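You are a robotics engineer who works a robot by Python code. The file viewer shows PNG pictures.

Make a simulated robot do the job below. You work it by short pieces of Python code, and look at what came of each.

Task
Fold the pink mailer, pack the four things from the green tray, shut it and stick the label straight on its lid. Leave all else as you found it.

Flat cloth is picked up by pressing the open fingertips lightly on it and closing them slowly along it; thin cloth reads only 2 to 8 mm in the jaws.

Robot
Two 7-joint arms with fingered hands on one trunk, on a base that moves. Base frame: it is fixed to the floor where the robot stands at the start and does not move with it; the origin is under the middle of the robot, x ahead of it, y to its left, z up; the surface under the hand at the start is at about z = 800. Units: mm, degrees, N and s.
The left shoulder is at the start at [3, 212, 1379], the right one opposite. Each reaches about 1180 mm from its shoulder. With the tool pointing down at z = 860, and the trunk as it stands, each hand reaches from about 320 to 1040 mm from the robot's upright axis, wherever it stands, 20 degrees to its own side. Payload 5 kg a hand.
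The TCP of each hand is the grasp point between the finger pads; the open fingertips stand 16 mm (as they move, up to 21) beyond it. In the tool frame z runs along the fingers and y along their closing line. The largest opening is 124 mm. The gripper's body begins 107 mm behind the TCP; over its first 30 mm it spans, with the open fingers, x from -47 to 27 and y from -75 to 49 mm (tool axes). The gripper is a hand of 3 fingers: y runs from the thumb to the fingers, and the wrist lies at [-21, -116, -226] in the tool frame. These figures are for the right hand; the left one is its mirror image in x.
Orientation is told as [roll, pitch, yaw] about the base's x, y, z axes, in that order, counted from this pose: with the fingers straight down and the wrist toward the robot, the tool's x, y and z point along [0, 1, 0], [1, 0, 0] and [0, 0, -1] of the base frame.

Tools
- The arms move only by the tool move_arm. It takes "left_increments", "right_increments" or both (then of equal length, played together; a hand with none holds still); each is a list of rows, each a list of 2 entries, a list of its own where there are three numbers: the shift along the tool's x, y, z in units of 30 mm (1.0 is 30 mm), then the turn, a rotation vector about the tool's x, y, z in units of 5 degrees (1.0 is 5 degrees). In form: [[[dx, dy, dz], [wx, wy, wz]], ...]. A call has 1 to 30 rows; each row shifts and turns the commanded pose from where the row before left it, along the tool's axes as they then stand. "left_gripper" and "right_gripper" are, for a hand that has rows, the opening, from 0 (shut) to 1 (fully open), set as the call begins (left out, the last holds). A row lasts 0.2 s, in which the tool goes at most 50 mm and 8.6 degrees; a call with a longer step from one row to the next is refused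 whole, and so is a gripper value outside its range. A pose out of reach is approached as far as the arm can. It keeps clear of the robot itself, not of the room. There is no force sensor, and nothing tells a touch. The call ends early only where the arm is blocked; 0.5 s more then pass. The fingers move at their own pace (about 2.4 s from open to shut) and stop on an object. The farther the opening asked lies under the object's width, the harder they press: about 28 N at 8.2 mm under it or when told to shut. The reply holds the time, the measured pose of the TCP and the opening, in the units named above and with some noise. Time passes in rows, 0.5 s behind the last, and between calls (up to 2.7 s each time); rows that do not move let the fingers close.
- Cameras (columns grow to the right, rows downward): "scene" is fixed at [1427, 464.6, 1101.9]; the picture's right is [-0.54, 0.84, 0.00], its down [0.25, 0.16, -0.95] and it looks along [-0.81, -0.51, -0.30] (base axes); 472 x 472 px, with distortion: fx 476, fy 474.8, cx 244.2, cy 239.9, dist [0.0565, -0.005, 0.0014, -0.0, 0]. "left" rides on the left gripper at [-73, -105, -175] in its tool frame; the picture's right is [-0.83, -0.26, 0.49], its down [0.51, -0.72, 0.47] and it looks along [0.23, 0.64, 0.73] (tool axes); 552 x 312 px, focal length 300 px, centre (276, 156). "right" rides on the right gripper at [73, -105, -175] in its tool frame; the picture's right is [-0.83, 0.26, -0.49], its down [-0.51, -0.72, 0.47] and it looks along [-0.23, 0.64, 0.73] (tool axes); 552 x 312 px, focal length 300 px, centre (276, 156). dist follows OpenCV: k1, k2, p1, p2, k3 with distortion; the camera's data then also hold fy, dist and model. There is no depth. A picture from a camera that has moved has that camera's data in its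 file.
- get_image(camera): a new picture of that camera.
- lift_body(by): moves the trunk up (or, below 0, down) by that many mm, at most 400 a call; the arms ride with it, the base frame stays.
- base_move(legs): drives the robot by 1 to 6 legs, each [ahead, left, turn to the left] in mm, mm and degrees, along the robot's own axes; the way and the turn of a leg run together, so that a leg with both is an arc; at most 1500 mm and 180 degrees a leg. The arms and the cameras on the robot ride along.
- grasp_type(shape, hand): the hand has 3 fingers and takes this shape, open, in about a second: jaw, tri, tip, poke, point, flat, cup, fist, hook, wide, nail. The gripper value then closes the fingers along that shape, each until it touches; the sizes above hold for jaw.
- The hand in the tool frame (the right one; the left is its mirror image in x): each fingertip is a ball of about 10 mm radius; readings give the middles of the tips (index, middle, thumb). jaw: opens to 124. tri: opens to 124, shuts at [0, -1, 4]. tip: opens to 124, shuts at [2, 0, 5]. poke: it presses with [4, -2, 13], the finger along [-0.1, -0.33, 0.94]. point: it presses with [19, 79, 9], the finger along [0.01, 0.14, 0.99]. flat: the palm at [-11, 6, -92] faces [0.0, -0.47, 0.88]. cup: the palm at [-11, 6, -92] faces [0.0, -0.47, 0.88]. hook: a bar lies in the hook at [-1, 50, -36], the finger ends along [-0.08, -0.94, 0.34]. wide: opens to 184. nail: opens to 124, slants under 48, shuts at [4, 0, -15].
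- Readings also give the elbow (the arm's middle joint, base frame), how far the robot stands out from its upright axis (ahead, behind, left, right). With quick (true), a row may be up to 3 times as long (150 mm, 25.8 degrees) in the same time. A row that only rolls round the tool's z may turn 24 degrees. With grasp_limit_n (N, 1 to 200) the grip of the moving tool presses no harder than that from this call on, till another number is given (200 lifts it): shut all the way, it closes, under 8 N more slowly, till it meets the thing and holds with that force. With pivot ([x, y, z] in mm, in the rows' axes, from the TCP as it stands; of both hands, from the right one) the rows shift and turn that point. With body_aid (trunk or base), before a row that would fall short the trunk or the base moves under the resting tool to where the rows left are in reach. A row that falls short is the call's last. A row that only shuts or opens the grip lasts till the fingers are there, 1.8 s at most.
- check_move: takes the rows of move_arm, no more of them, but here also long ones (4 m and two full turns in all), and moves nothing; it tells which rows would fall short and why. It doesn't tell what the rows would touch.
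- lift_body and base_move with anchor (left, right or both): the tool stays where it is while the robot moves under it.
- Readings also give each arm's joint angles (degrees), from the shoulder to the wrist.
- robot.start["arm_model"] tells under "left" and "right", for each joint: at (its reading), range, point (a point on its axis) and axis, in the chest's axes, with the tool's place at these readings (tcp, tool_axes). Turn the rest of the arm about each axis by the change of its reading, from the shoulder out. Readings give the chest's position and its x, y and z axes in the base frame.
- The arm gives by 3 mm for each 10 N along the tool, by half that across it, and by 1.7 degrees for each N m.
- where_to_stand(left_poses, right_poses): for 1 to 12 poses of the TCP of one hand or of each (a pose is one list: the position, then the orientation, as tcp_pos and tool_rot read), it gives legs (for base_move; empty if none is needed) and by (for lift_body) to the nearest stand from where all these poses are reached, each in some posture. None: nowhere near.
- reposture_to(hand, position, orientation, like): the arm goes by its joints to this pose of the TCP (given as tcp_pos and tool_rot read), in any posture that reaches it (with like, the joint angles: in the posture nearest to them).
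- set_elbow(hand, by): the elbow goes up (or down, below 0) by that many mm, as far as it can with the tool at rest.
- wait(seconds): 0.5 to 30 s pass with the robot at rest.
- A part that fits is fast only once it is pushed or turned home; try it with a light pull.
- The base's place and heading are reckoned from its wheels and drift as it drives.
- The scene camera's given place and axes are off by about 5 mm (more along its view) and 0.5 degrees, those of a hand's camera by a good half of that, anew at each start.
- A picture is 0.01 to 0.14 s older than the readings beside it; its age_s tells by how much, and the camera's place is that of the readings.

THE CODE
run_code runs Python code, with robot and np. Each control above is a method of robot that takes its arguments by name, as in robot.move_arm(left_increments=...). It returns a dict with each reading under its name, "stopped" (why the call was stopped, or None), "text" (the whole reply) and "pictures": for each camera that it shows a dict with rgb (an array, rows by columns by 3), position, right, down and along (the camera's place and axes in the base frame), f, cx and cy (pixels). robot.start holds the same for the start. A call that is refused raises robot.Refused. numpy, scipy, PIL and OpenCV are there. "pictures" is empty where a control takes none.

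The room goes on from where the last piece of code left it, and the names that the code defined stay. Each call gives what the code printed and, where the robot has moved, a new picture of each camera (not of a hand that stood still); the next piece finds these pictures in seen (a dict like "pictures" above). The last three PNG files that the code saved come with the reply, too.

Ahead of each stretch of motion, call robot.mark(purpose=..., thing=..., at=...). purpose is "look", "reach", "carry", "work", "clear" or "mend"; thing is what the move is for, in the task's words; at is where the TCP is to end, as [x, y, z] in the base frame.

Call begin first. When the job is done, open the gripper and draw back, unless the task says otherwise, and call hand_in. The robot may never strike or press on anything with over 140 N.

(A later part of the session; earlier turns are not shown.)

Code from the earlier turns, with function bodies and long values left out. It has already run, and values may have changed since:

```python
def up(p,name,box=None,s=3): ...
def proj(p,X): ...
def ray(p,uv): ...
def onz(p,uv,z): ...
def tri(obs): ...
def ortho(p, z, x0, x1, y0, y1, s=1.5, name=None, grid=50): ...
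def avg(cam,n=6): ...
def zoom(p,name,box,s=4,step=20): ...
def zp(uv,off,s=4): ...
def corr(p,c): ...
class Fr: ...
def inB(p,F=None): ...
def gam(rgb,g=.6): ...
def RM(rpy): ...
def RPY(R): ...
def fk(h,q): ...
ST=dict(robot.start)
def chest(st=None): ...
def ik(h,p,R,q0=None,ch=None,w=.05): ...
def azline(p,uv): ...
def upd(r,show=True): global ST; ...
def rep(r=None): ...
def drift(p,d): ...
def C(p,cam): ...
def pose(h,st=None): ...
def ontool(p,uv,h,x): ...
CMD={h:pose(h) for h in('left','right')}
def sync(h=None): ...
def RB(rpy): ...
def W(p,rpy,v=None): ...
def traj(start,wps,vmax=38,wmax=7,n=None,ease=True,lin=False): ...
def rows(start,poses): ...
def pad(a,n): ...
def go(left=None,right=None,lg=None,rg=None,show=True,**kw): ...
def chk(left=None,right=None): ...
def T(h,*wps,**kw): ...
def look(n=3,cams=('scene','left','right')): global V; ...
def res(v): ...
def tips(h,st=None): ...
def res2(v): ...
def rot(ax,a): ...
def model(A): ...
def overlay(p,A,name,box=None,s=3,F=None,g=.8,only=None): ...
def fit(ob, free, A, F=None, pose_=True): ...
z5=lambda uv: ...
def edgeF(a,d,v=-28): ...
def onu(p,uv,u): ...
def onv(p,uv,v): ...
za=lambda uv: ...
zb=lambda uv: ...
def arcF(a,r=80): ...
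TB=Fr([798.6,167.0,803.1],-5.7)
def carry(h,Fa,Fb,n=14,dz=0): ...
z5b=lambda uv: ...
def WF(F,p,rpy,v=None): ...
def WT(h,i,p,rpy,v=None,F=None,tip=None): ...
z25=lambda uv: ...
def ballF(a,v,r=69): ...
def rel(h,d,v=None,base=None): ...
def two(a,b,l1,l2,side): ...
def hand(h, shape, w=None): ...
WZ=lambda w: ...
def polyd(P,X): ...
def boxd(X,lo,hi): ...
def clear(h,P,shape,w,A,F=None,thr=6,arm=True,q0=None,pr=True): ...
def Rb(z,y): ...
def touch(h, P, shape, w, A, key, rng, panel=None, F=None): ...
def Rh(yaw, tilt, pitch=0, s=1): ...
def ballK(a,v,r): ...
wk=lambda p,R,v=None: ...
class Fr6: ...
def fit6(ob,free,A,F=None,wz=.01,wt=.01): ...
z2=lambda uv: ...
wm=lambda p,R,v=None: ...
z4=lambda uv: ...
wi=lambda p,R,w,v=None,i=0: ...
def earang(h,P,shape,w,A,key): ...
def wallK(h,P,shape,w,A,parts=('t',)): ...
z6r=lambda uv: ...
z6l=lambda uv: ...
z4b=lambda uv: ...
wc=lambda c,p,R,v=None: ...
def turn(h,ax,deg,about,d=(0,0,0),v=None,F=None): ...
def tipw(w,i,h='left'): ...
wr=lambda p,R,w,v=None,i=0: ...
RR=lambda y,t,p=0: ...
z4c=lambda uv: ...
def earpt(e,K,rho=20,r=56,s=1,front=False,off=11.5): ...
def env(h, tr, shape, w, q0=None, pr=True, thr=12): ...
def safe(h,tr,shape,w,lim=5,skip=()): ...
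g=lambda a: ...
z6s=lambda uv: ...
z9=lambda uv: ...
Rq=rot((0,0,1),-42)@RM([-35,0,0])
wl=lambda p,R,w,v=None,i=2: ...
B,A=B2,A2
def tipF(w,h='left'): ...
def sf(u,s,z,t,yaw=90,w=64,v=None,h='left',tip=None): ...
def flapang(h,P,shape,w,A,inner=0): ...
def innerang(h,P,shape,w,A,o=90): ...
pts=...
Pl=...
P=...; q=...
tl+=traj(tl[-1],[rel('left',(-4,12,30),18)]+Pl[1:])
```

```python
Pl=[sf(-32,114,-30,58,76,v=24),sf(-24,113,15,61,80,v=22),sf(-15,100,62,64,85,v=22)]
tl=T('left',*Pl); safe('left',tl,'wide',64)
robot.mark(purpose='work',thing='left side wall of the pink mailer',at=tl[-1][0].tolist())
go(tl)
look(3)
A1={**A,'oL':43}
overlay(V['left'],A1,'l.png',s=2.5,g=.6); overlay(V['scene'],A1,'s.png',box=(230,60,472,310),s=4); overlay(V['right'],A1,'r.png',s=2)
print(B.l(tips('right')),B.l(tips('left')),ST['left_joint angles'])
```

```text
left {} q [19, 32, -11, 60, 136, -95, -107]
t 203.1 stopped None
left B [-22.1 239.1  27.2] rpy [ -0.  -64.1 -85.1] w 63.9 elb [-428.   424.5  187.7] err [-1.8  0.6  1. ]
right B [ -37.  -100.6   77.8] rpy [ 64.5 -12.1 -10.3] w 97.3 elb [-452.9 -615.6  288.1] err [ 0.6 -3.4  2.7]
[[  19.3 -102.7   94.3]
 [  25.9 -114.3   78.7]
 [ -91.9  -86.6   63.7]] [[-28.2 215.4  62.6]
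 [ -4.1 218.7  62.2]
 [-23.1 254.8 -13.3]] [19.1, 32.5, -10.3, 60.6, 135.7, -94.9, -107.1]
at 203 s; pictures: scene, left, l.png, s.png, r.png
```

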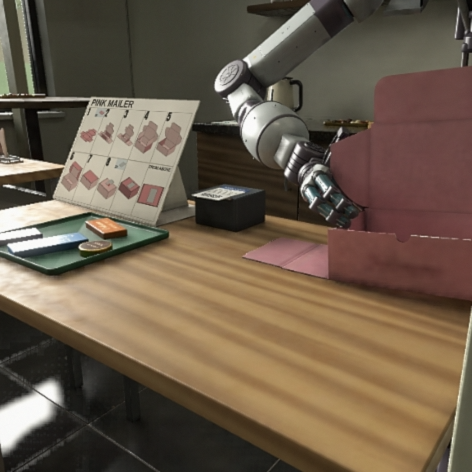

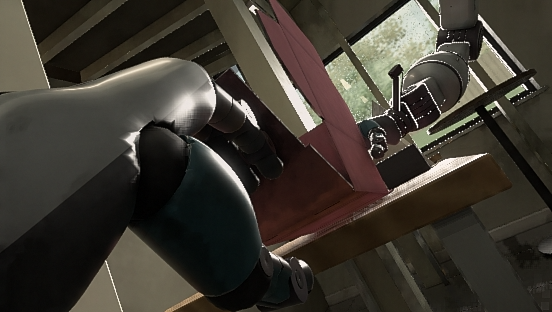

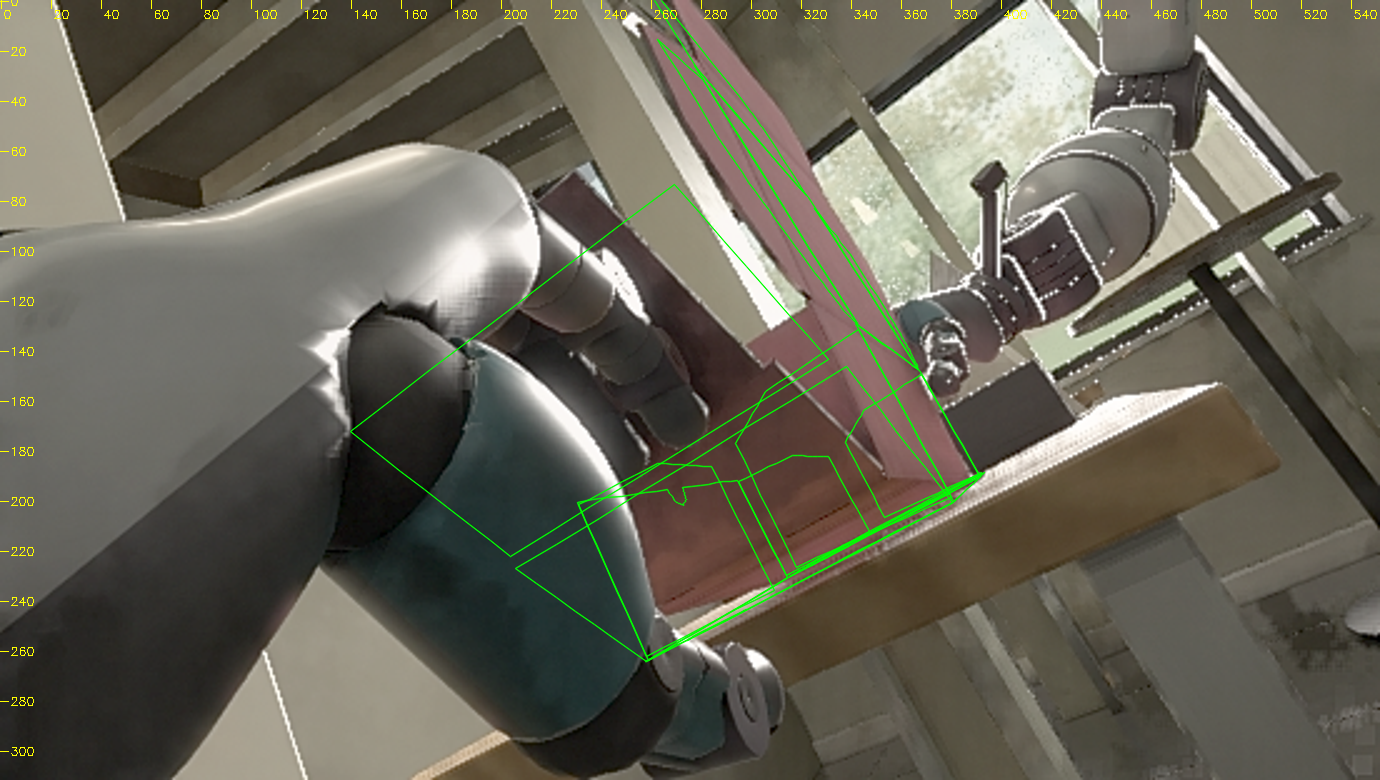

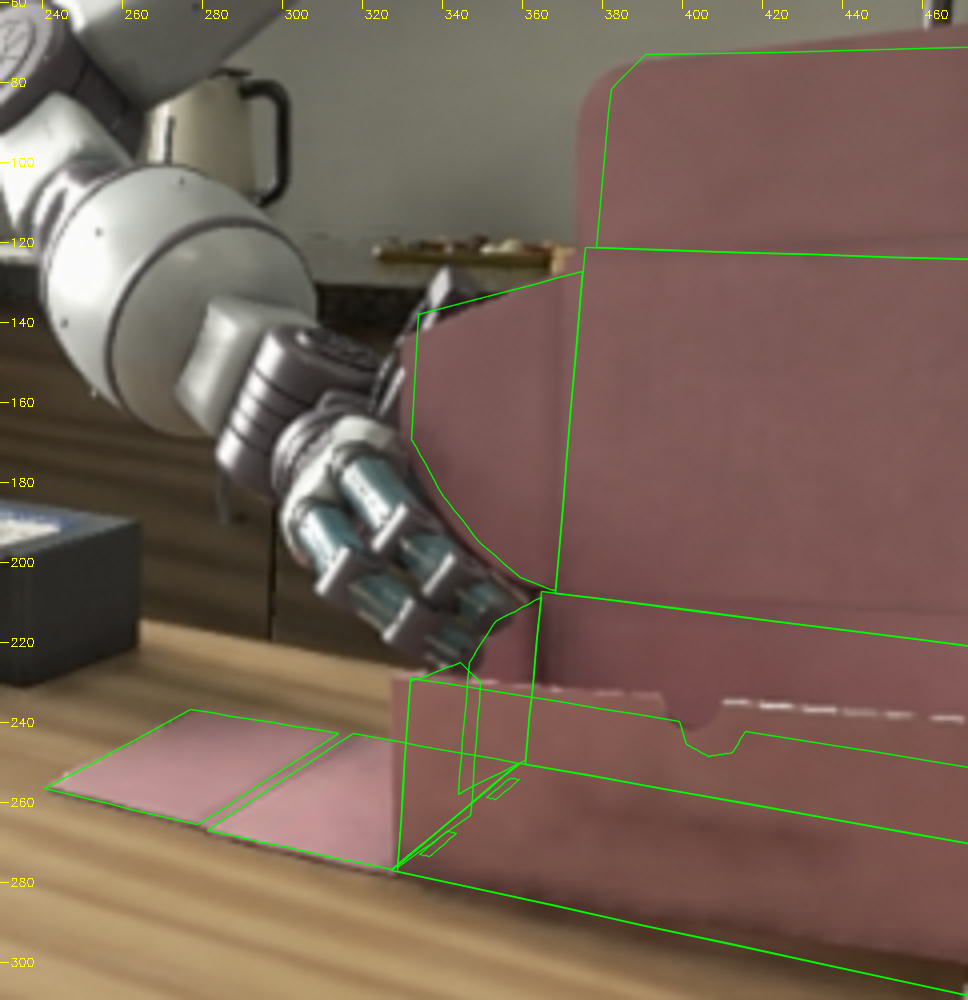

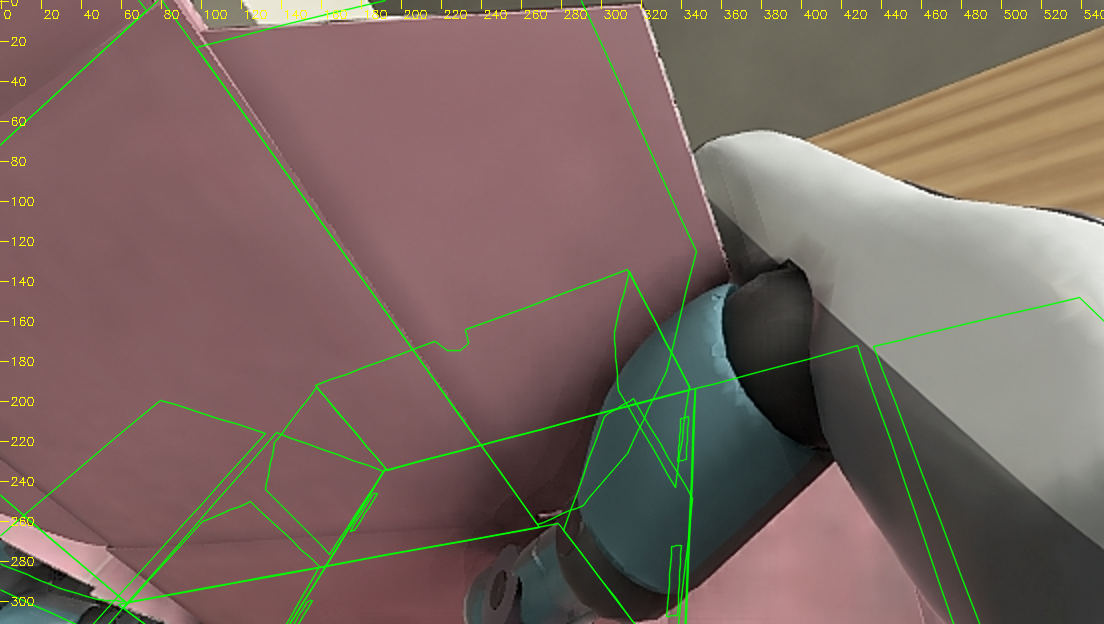

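```python
Pl=[sf(-9,68,101,66,88,v=20),sf(-4,33,124,66,90,v=18),sf(-3,4,130,63,90,v=14)]
tl=T('left',*Pl); safe('left',tl,'wide',64)
go(tl)
look(3)
A1={**A,'oL':88,'iL':12}
overlay(V['left'],A1,'l.png',s=2.5,g=.6); overlay(V['scene'],A1,'s.png',box=(230,60,472,310),s=4); overlay(V['right'],A1,'r.png',s=2)
print(B.l(tips('right')),B.l(tips('left')),ST['left_joint angles'])
```

```text
left {} q [20, 31, -14, 74, 133, -87, -98]
t 205.1 stopped None
left B [ -7.4 143.8  95.3] rpy [ -0.2 -63.3 -90. ] w 63.0 elb [-416.2  415.2  181.5] err [-0.9  0.3  0.7]
right B [ -37.7 -100.1   78.4] rpy [ 64.7 -11.7 -10. ] w 97.0 elb [-454.7 -613.8  289.2] err [-0.1 -2.8  3.3]
[[  18.7 -101.9   94.6]
 [  23.1 -111.4   78.3]
 [ -92.8  -86.4   64.8]] [[-16.5 121.1 127.9]
 [  8.3 120.8 130.6]
 [ -7.  160.1  55. ]] [20.2, 31.1, -14.1, 73.7, 134.2, -87.0, -98.2]
at 205 s; pictures: scene, left, l.png, s.png, r.png
```

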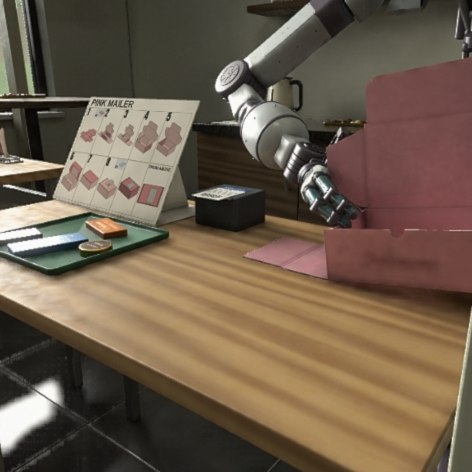

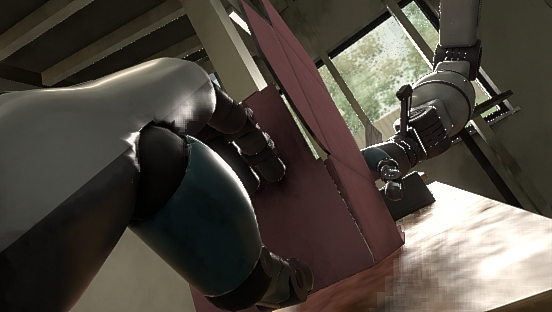

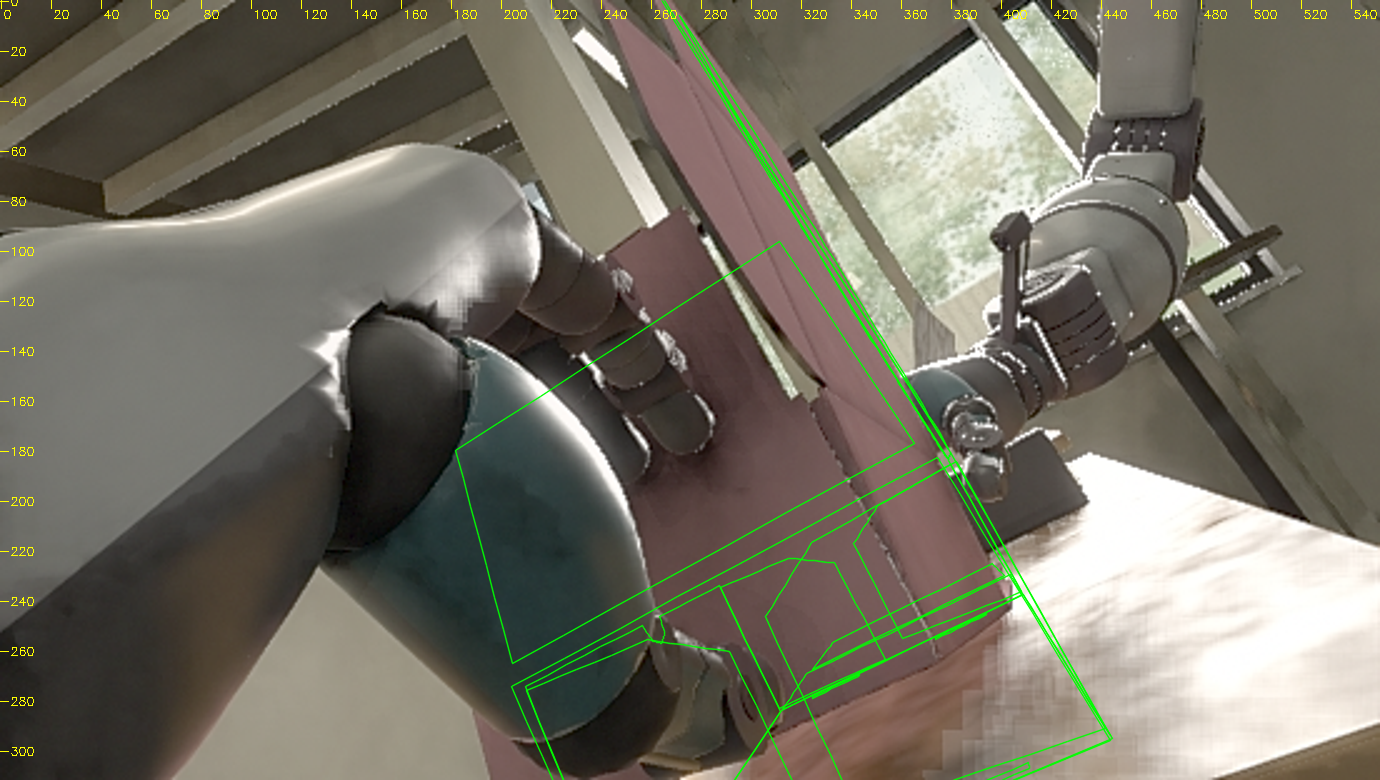

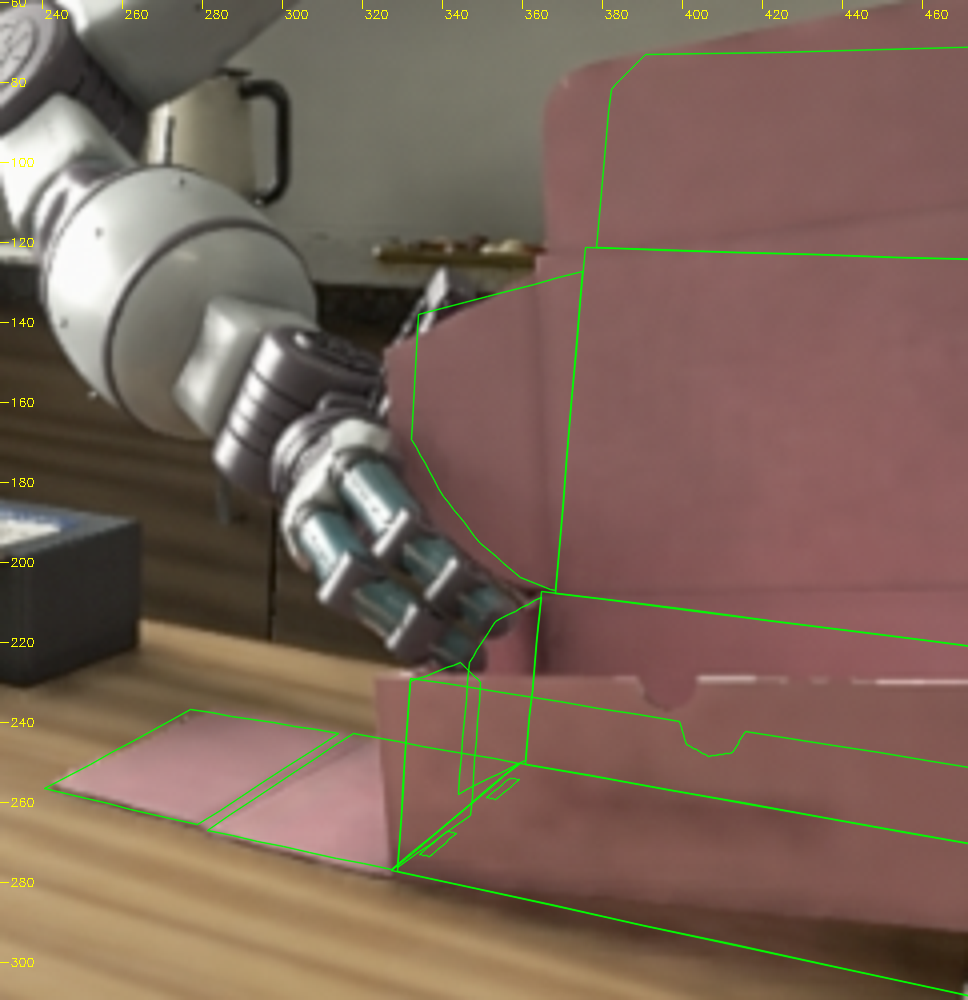

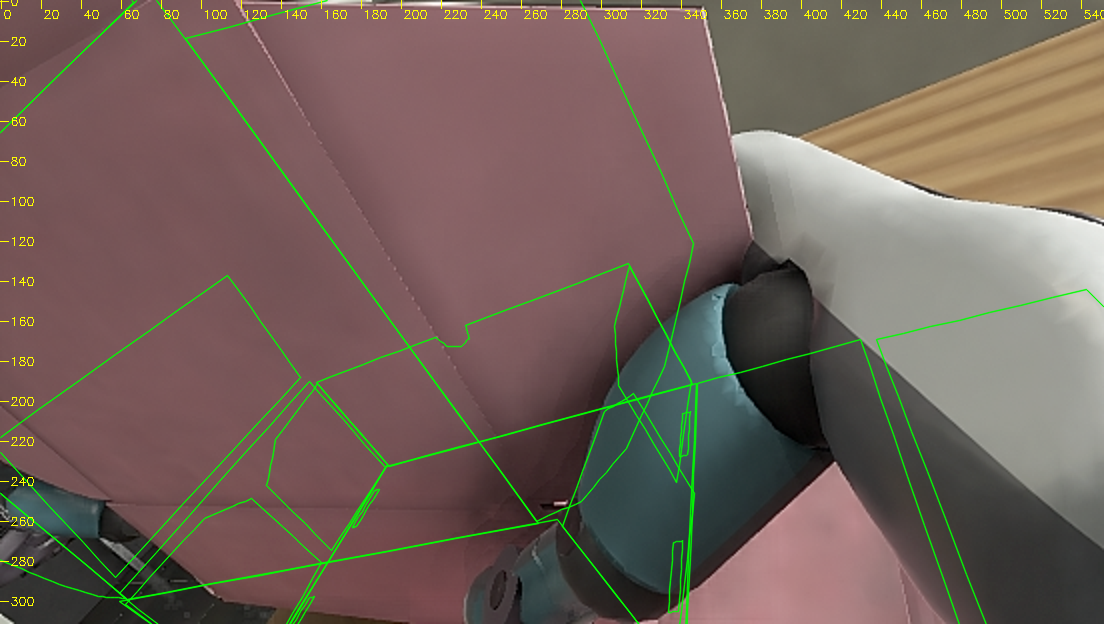

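```python
Pl=[sf(-3,9,104,61,90,v=14),sf(-3,16,87,60,90,v=12)]
tl=T('left',*Pl); safe('left',tl,'wide',64)
robot.mark(purpose='mend',thing='left side wall of the pink mailer (set the tipped base down)',at=tl[-1][0].tolist())
go(tl)
look(3)
A1={**A,'oL':86,'iL':0}
overlay(V['left'],A1,'l.png',s=2.5,g=.6); overlay(V['scene'],A1,'s.png',box=(230,60,472,310),s=4)
print(B.l(tips('right')),B.l(tips('left')),ST['left_joint angles'])
```

```text
left {} q [21, 31, -15, 68, 132, -89, -102]
t 206.6 stopped None
left B [ -6.8 157.4  54.5] rpy [ -0.2 -60.2 -90.1] w 64.9 elb [-411.7  411.2  182.7] err [-0.3  0.1  1.7]
right B [ -37.8 -100.3   73.5] rpy [ 64.5 -10.6  -9.9] w 99.7 elb [-449.7 -615.   291.5] err [-0.2 -3.  -1.6]
[[  20.  -102.1   89.3]
 [  23.5 -113.2   69. ]
 [ -93.9  -87.1   61. ]] [[-15.7 131.3  89.8]
 [  8.9 132.5  88.5]
 [ -6.3 175.9  15.2]] [21.2, 30.7, -14.9, 68.6, 131.1, -89.1, -101.5]
at 207 s; pictures: scene, right, left, l.png, s.png
```

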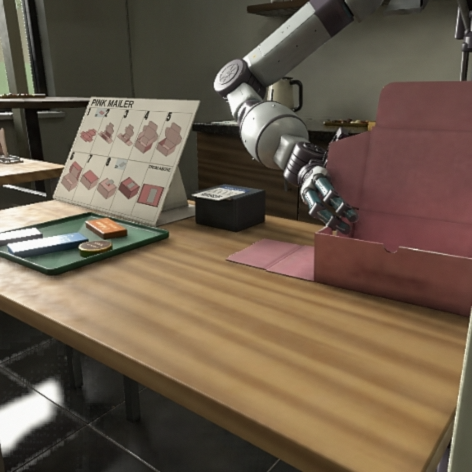

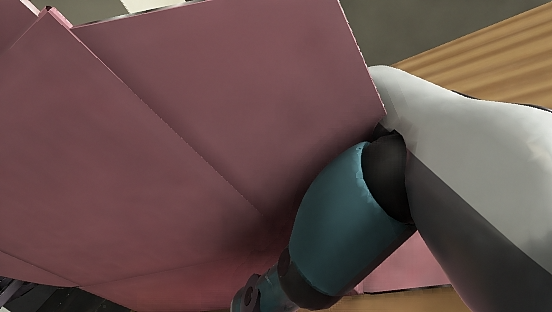

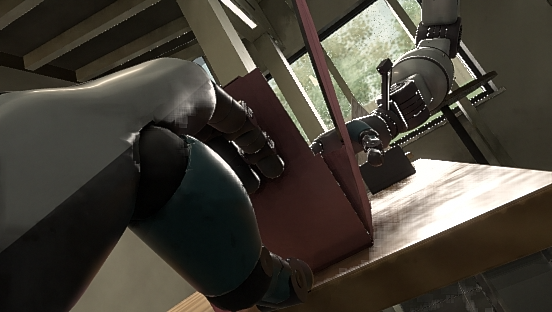

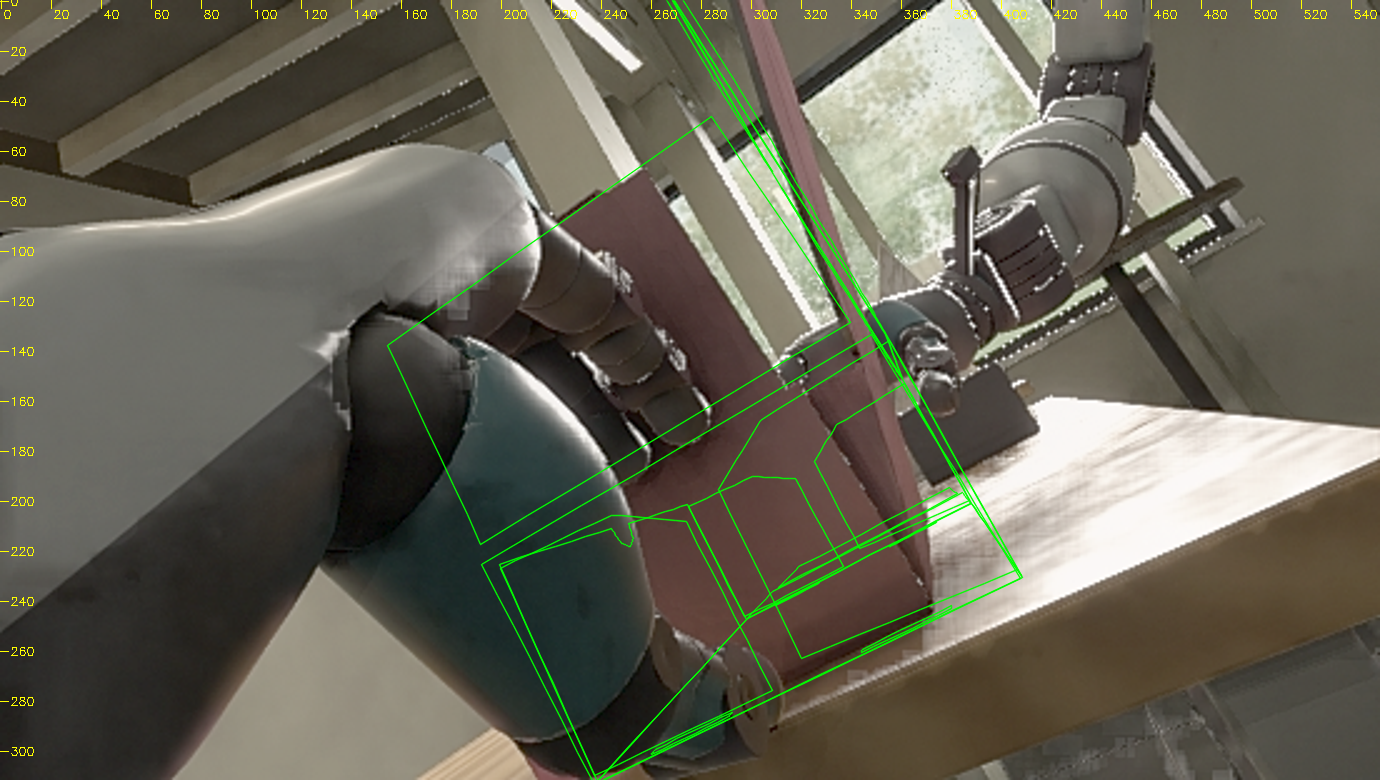

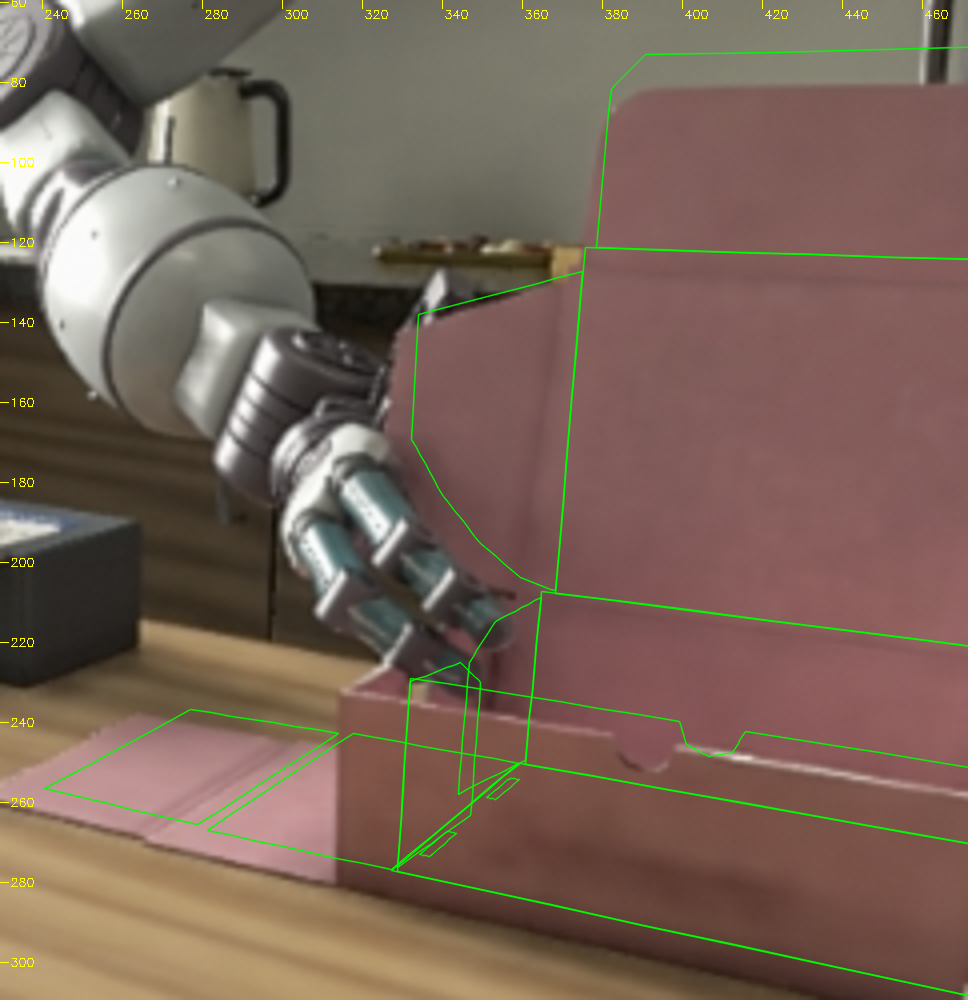

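```python
sV,lV,rV=V['scene'],V['left'],V['right']; z4d=lambda uv:zp(uv,(230,60),4)
zoom(gam(sV['rgb'],.7),'s.png',(220,170,472,320),6,10)
zoom(gam(lV['rgb'],.5),'l.png',(220,40,440,300),4,20)
zoom(gam(rV['rgb'],.6),'r.png',(0,0,552,312),2.5,20)
```

```text
at 207 s; pictures: s.png, l.png, r.png
```

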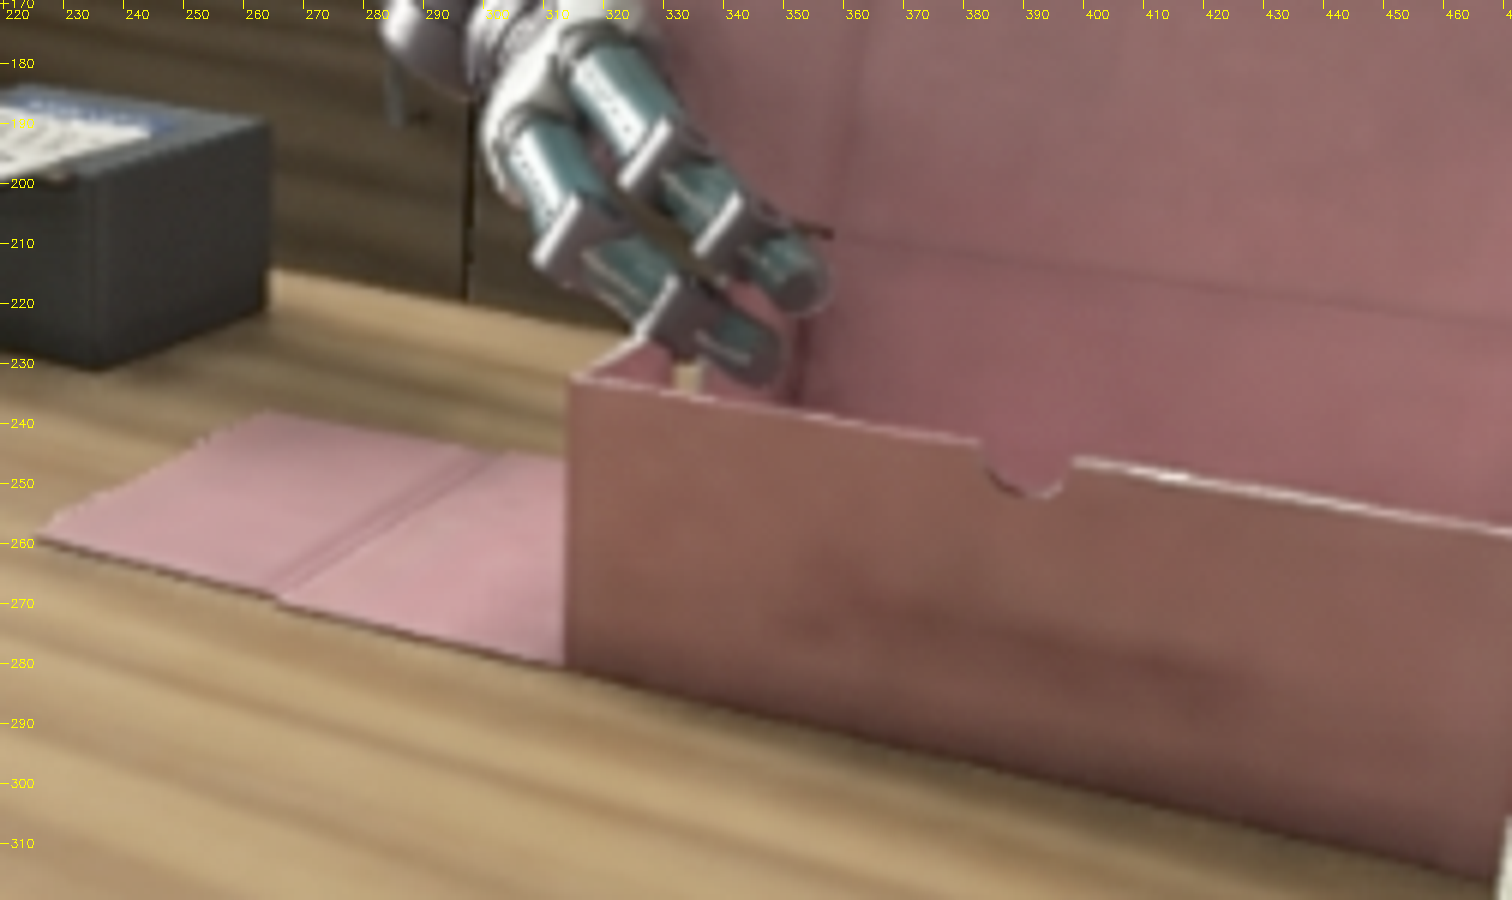

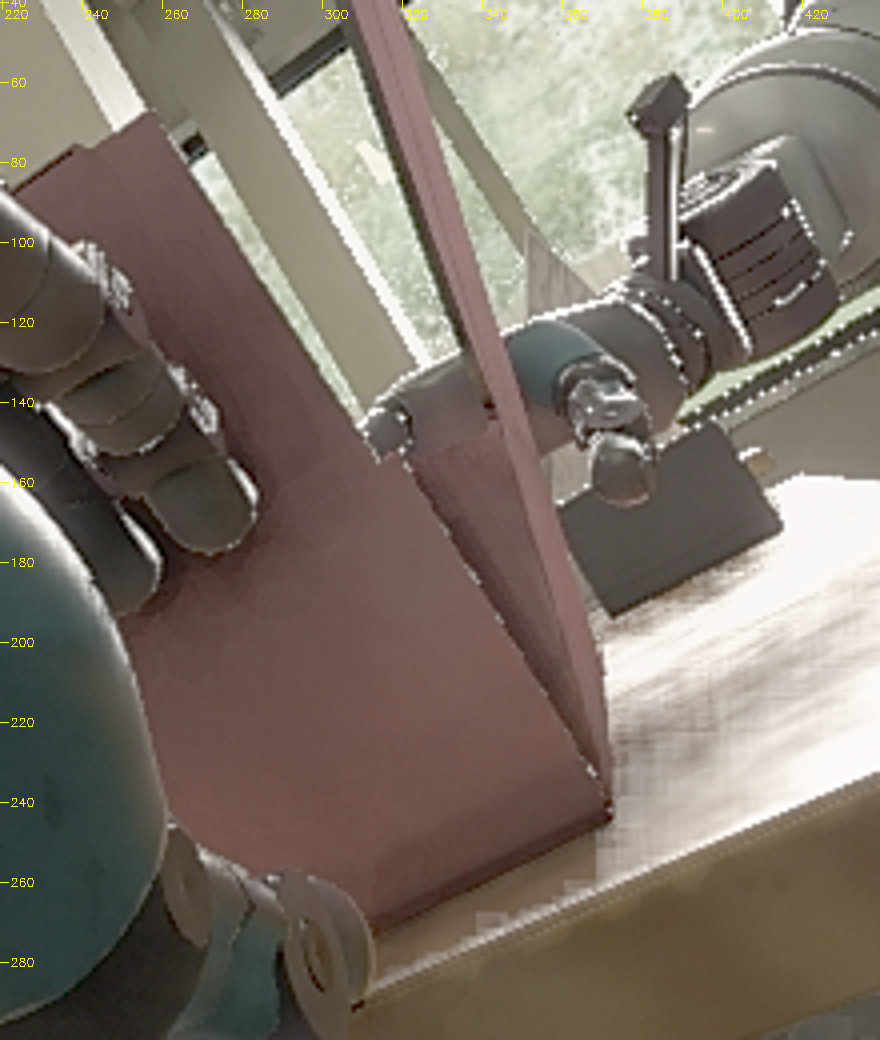

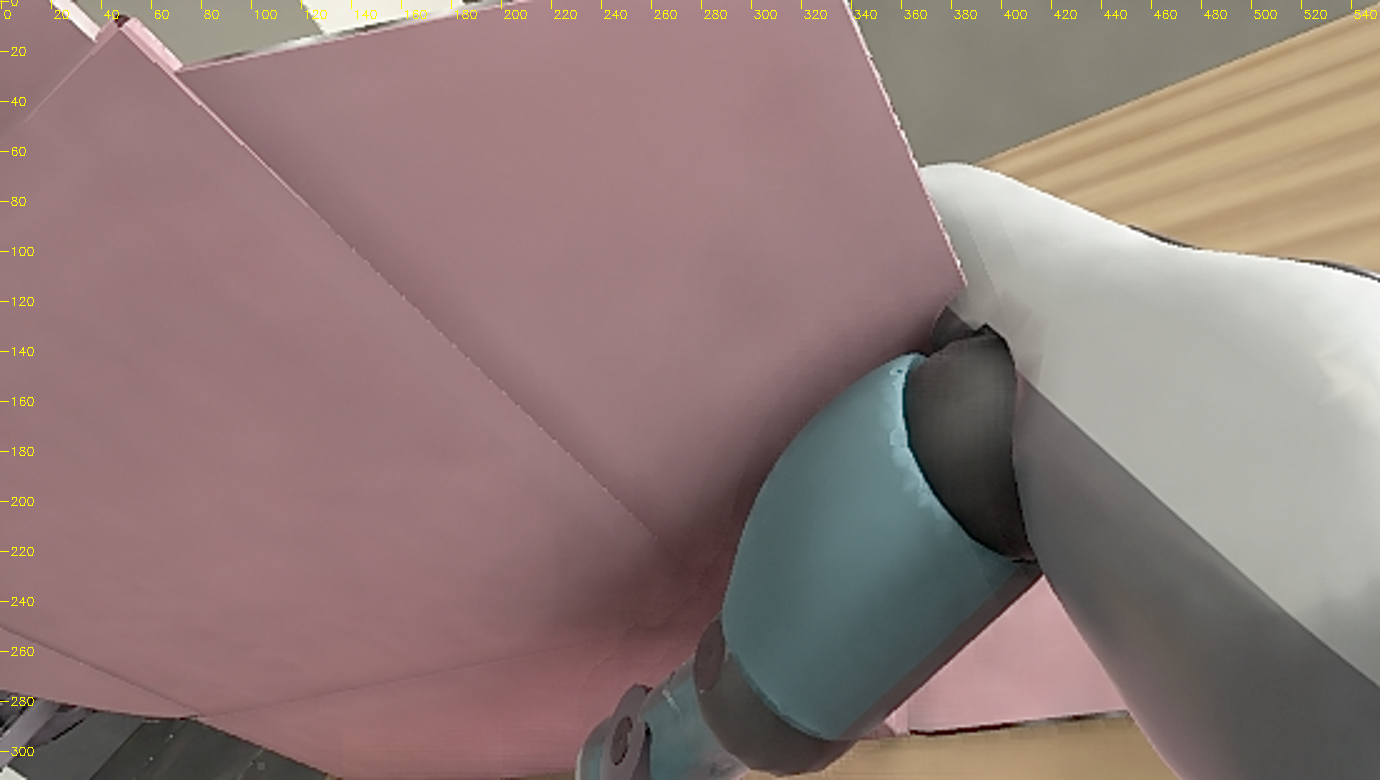

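```python
import inspect
V=look(3)
from PIL import Image
for k in V: Image.fromarray(V[k]['rgb'].astype(np.uint8)).resize((V[k]['rgb'].shape[1]*2,V[k]['rgb'].shape[0]*2),Image.LANCZOS).save(f'/tmp/v_{k}.png')
```

```text
at 207 s; pictures: v_scene.png, v_left.png, v_right.png
```

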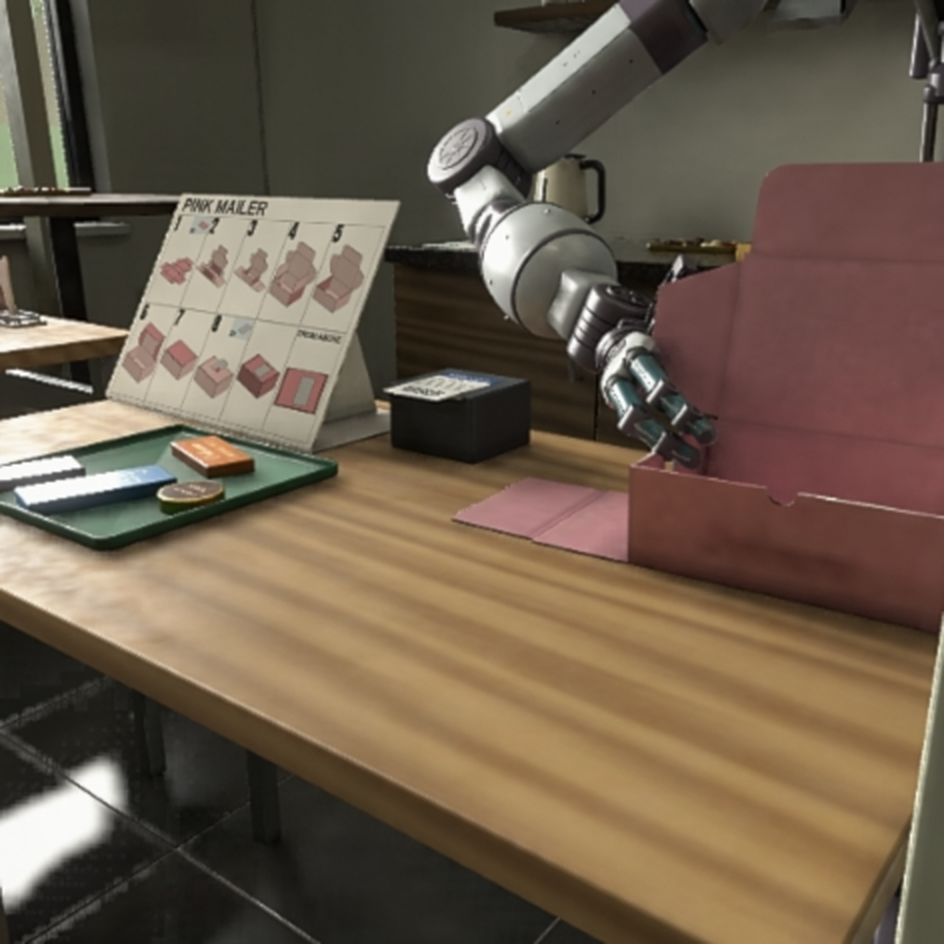

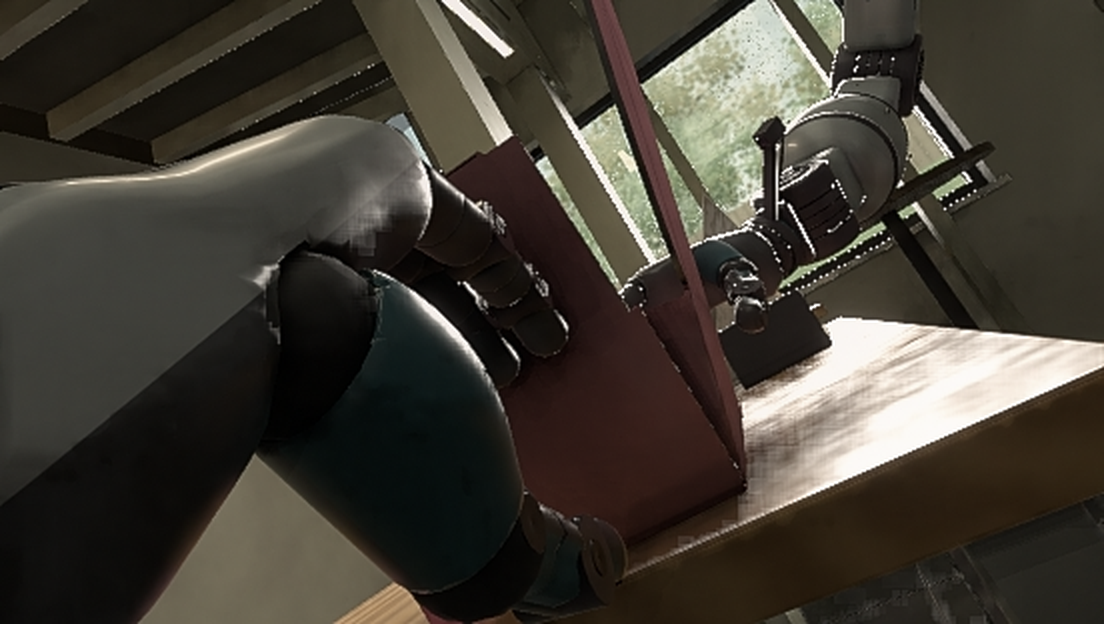

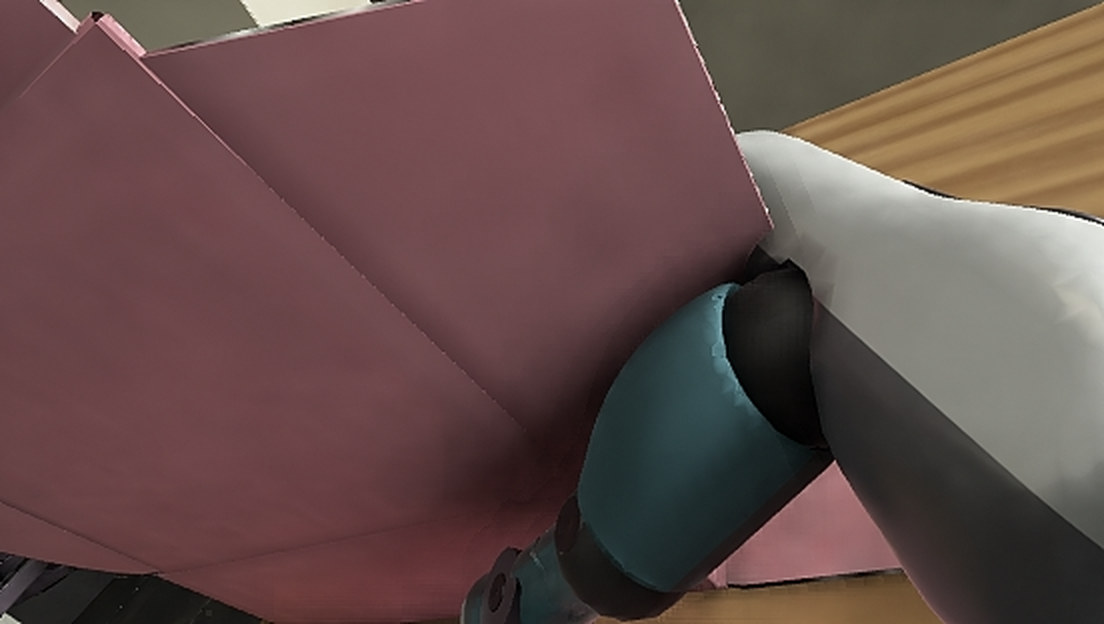

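```python
sV,lV,rV=V['scene'],V['left'],V['right']
zoom(sV,'/tmp/a.png',(215,170,472,330),5)
zoom(lV,'/tmp/b.png',(220,0,440,312),4)
```

```text
at 207 s; pictures: a.png, b.png
```

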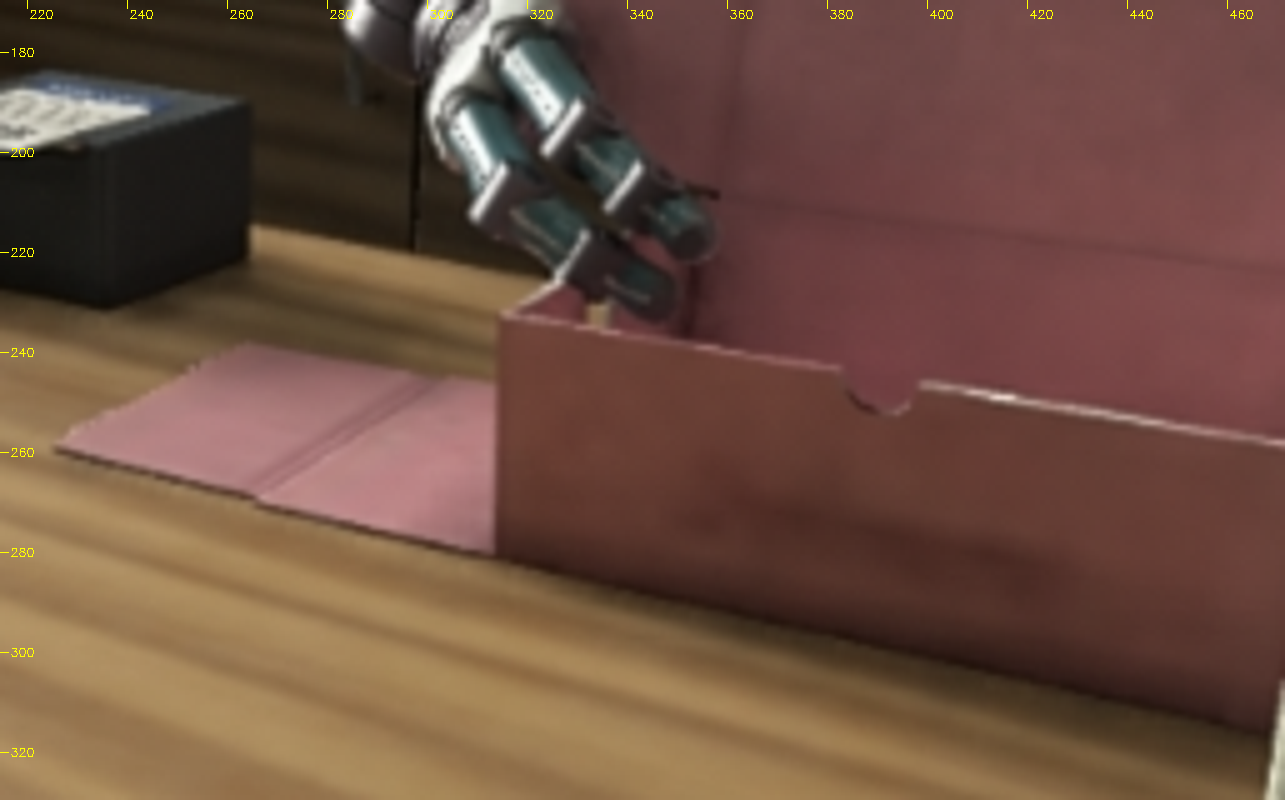

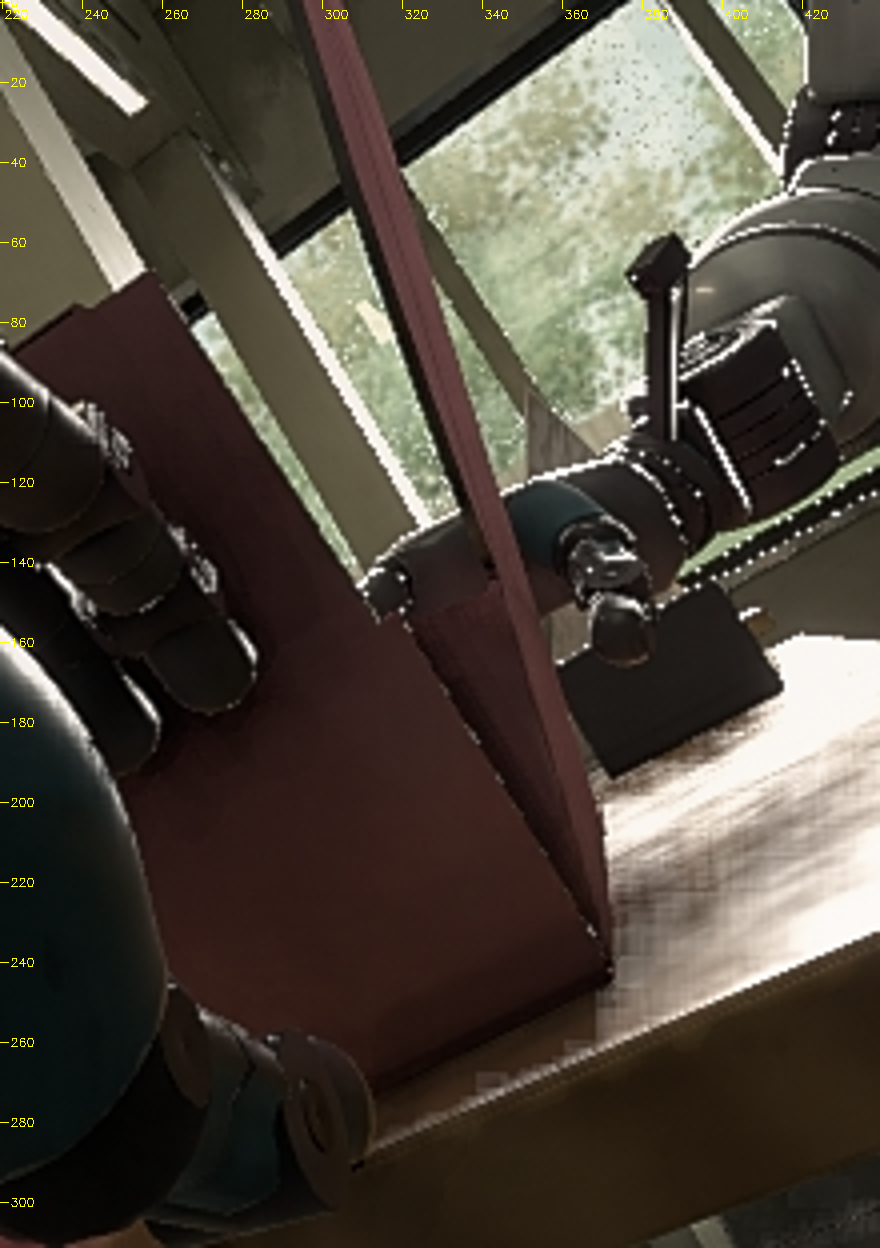

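```python
ob=[(sV,'F',(159.5,-114.5),(315,232.5)),(sV,'F',(78,-116),(314,280.3)),(sV,'F',(148,0),(391,252)),(sV,'base',(70.5,-287.5),(226,259)),(sV,'base',(-70.5,-287.5),(264,238.5)),(sV,'base',(77.5,-201),(266,269)),(sV,'K',(-161,-108),(357,208)),
(lV,'base',(-78,117),(372,243)),(lV,'oL',(-77.5,201),(320,153.5)),(lV,'iL',(-70.5,287.5),(257,67)),(lV,'K',(-161,114.5),(343,142)),
(rV,'lid',(-314,-108),(49,8)),(rV,'wR',(-225,-181),(385,114))]
A1=dict(A); A1.update(oL=80,iL=0,wR=0)
B2,A2=fit(ob,['F','K','lid','oL','iL','wR'],A1)
overlay(sV,A2,'/tmp/a.png',(200,60,472,330),4,F=B2); overlay(lV,A2,'/tmp/b.png',None,2,F=B2); overlay(rV,A2,'/tmp/c.png',None,2,F=B2)
print(TB.l(B2.c), B2.yaw-TB.yaw)
```

```text
fit [706.4 305.4 803.1] 2.65 {'F': 87.7, 'K': 75.9, 'lid': -2.3, 'oL': 88.2, 'iL': -14.2, 'wR': 0.8} res [ 2.1  2.3  0.5  3.4  3.3  2.9 -1.6  3.7 -1.7  2.6  0.4  4.3  0.9  2.3 -0.   1.1 -1.8  0.1 -0.9  1.5 -0.6  2.6 -4.4 -6.5  0.6 -0.2]
[-105.4  128.5    0. ] 8.354838732230963
at 207 s; pictures: a.png, b.png, c.png
```

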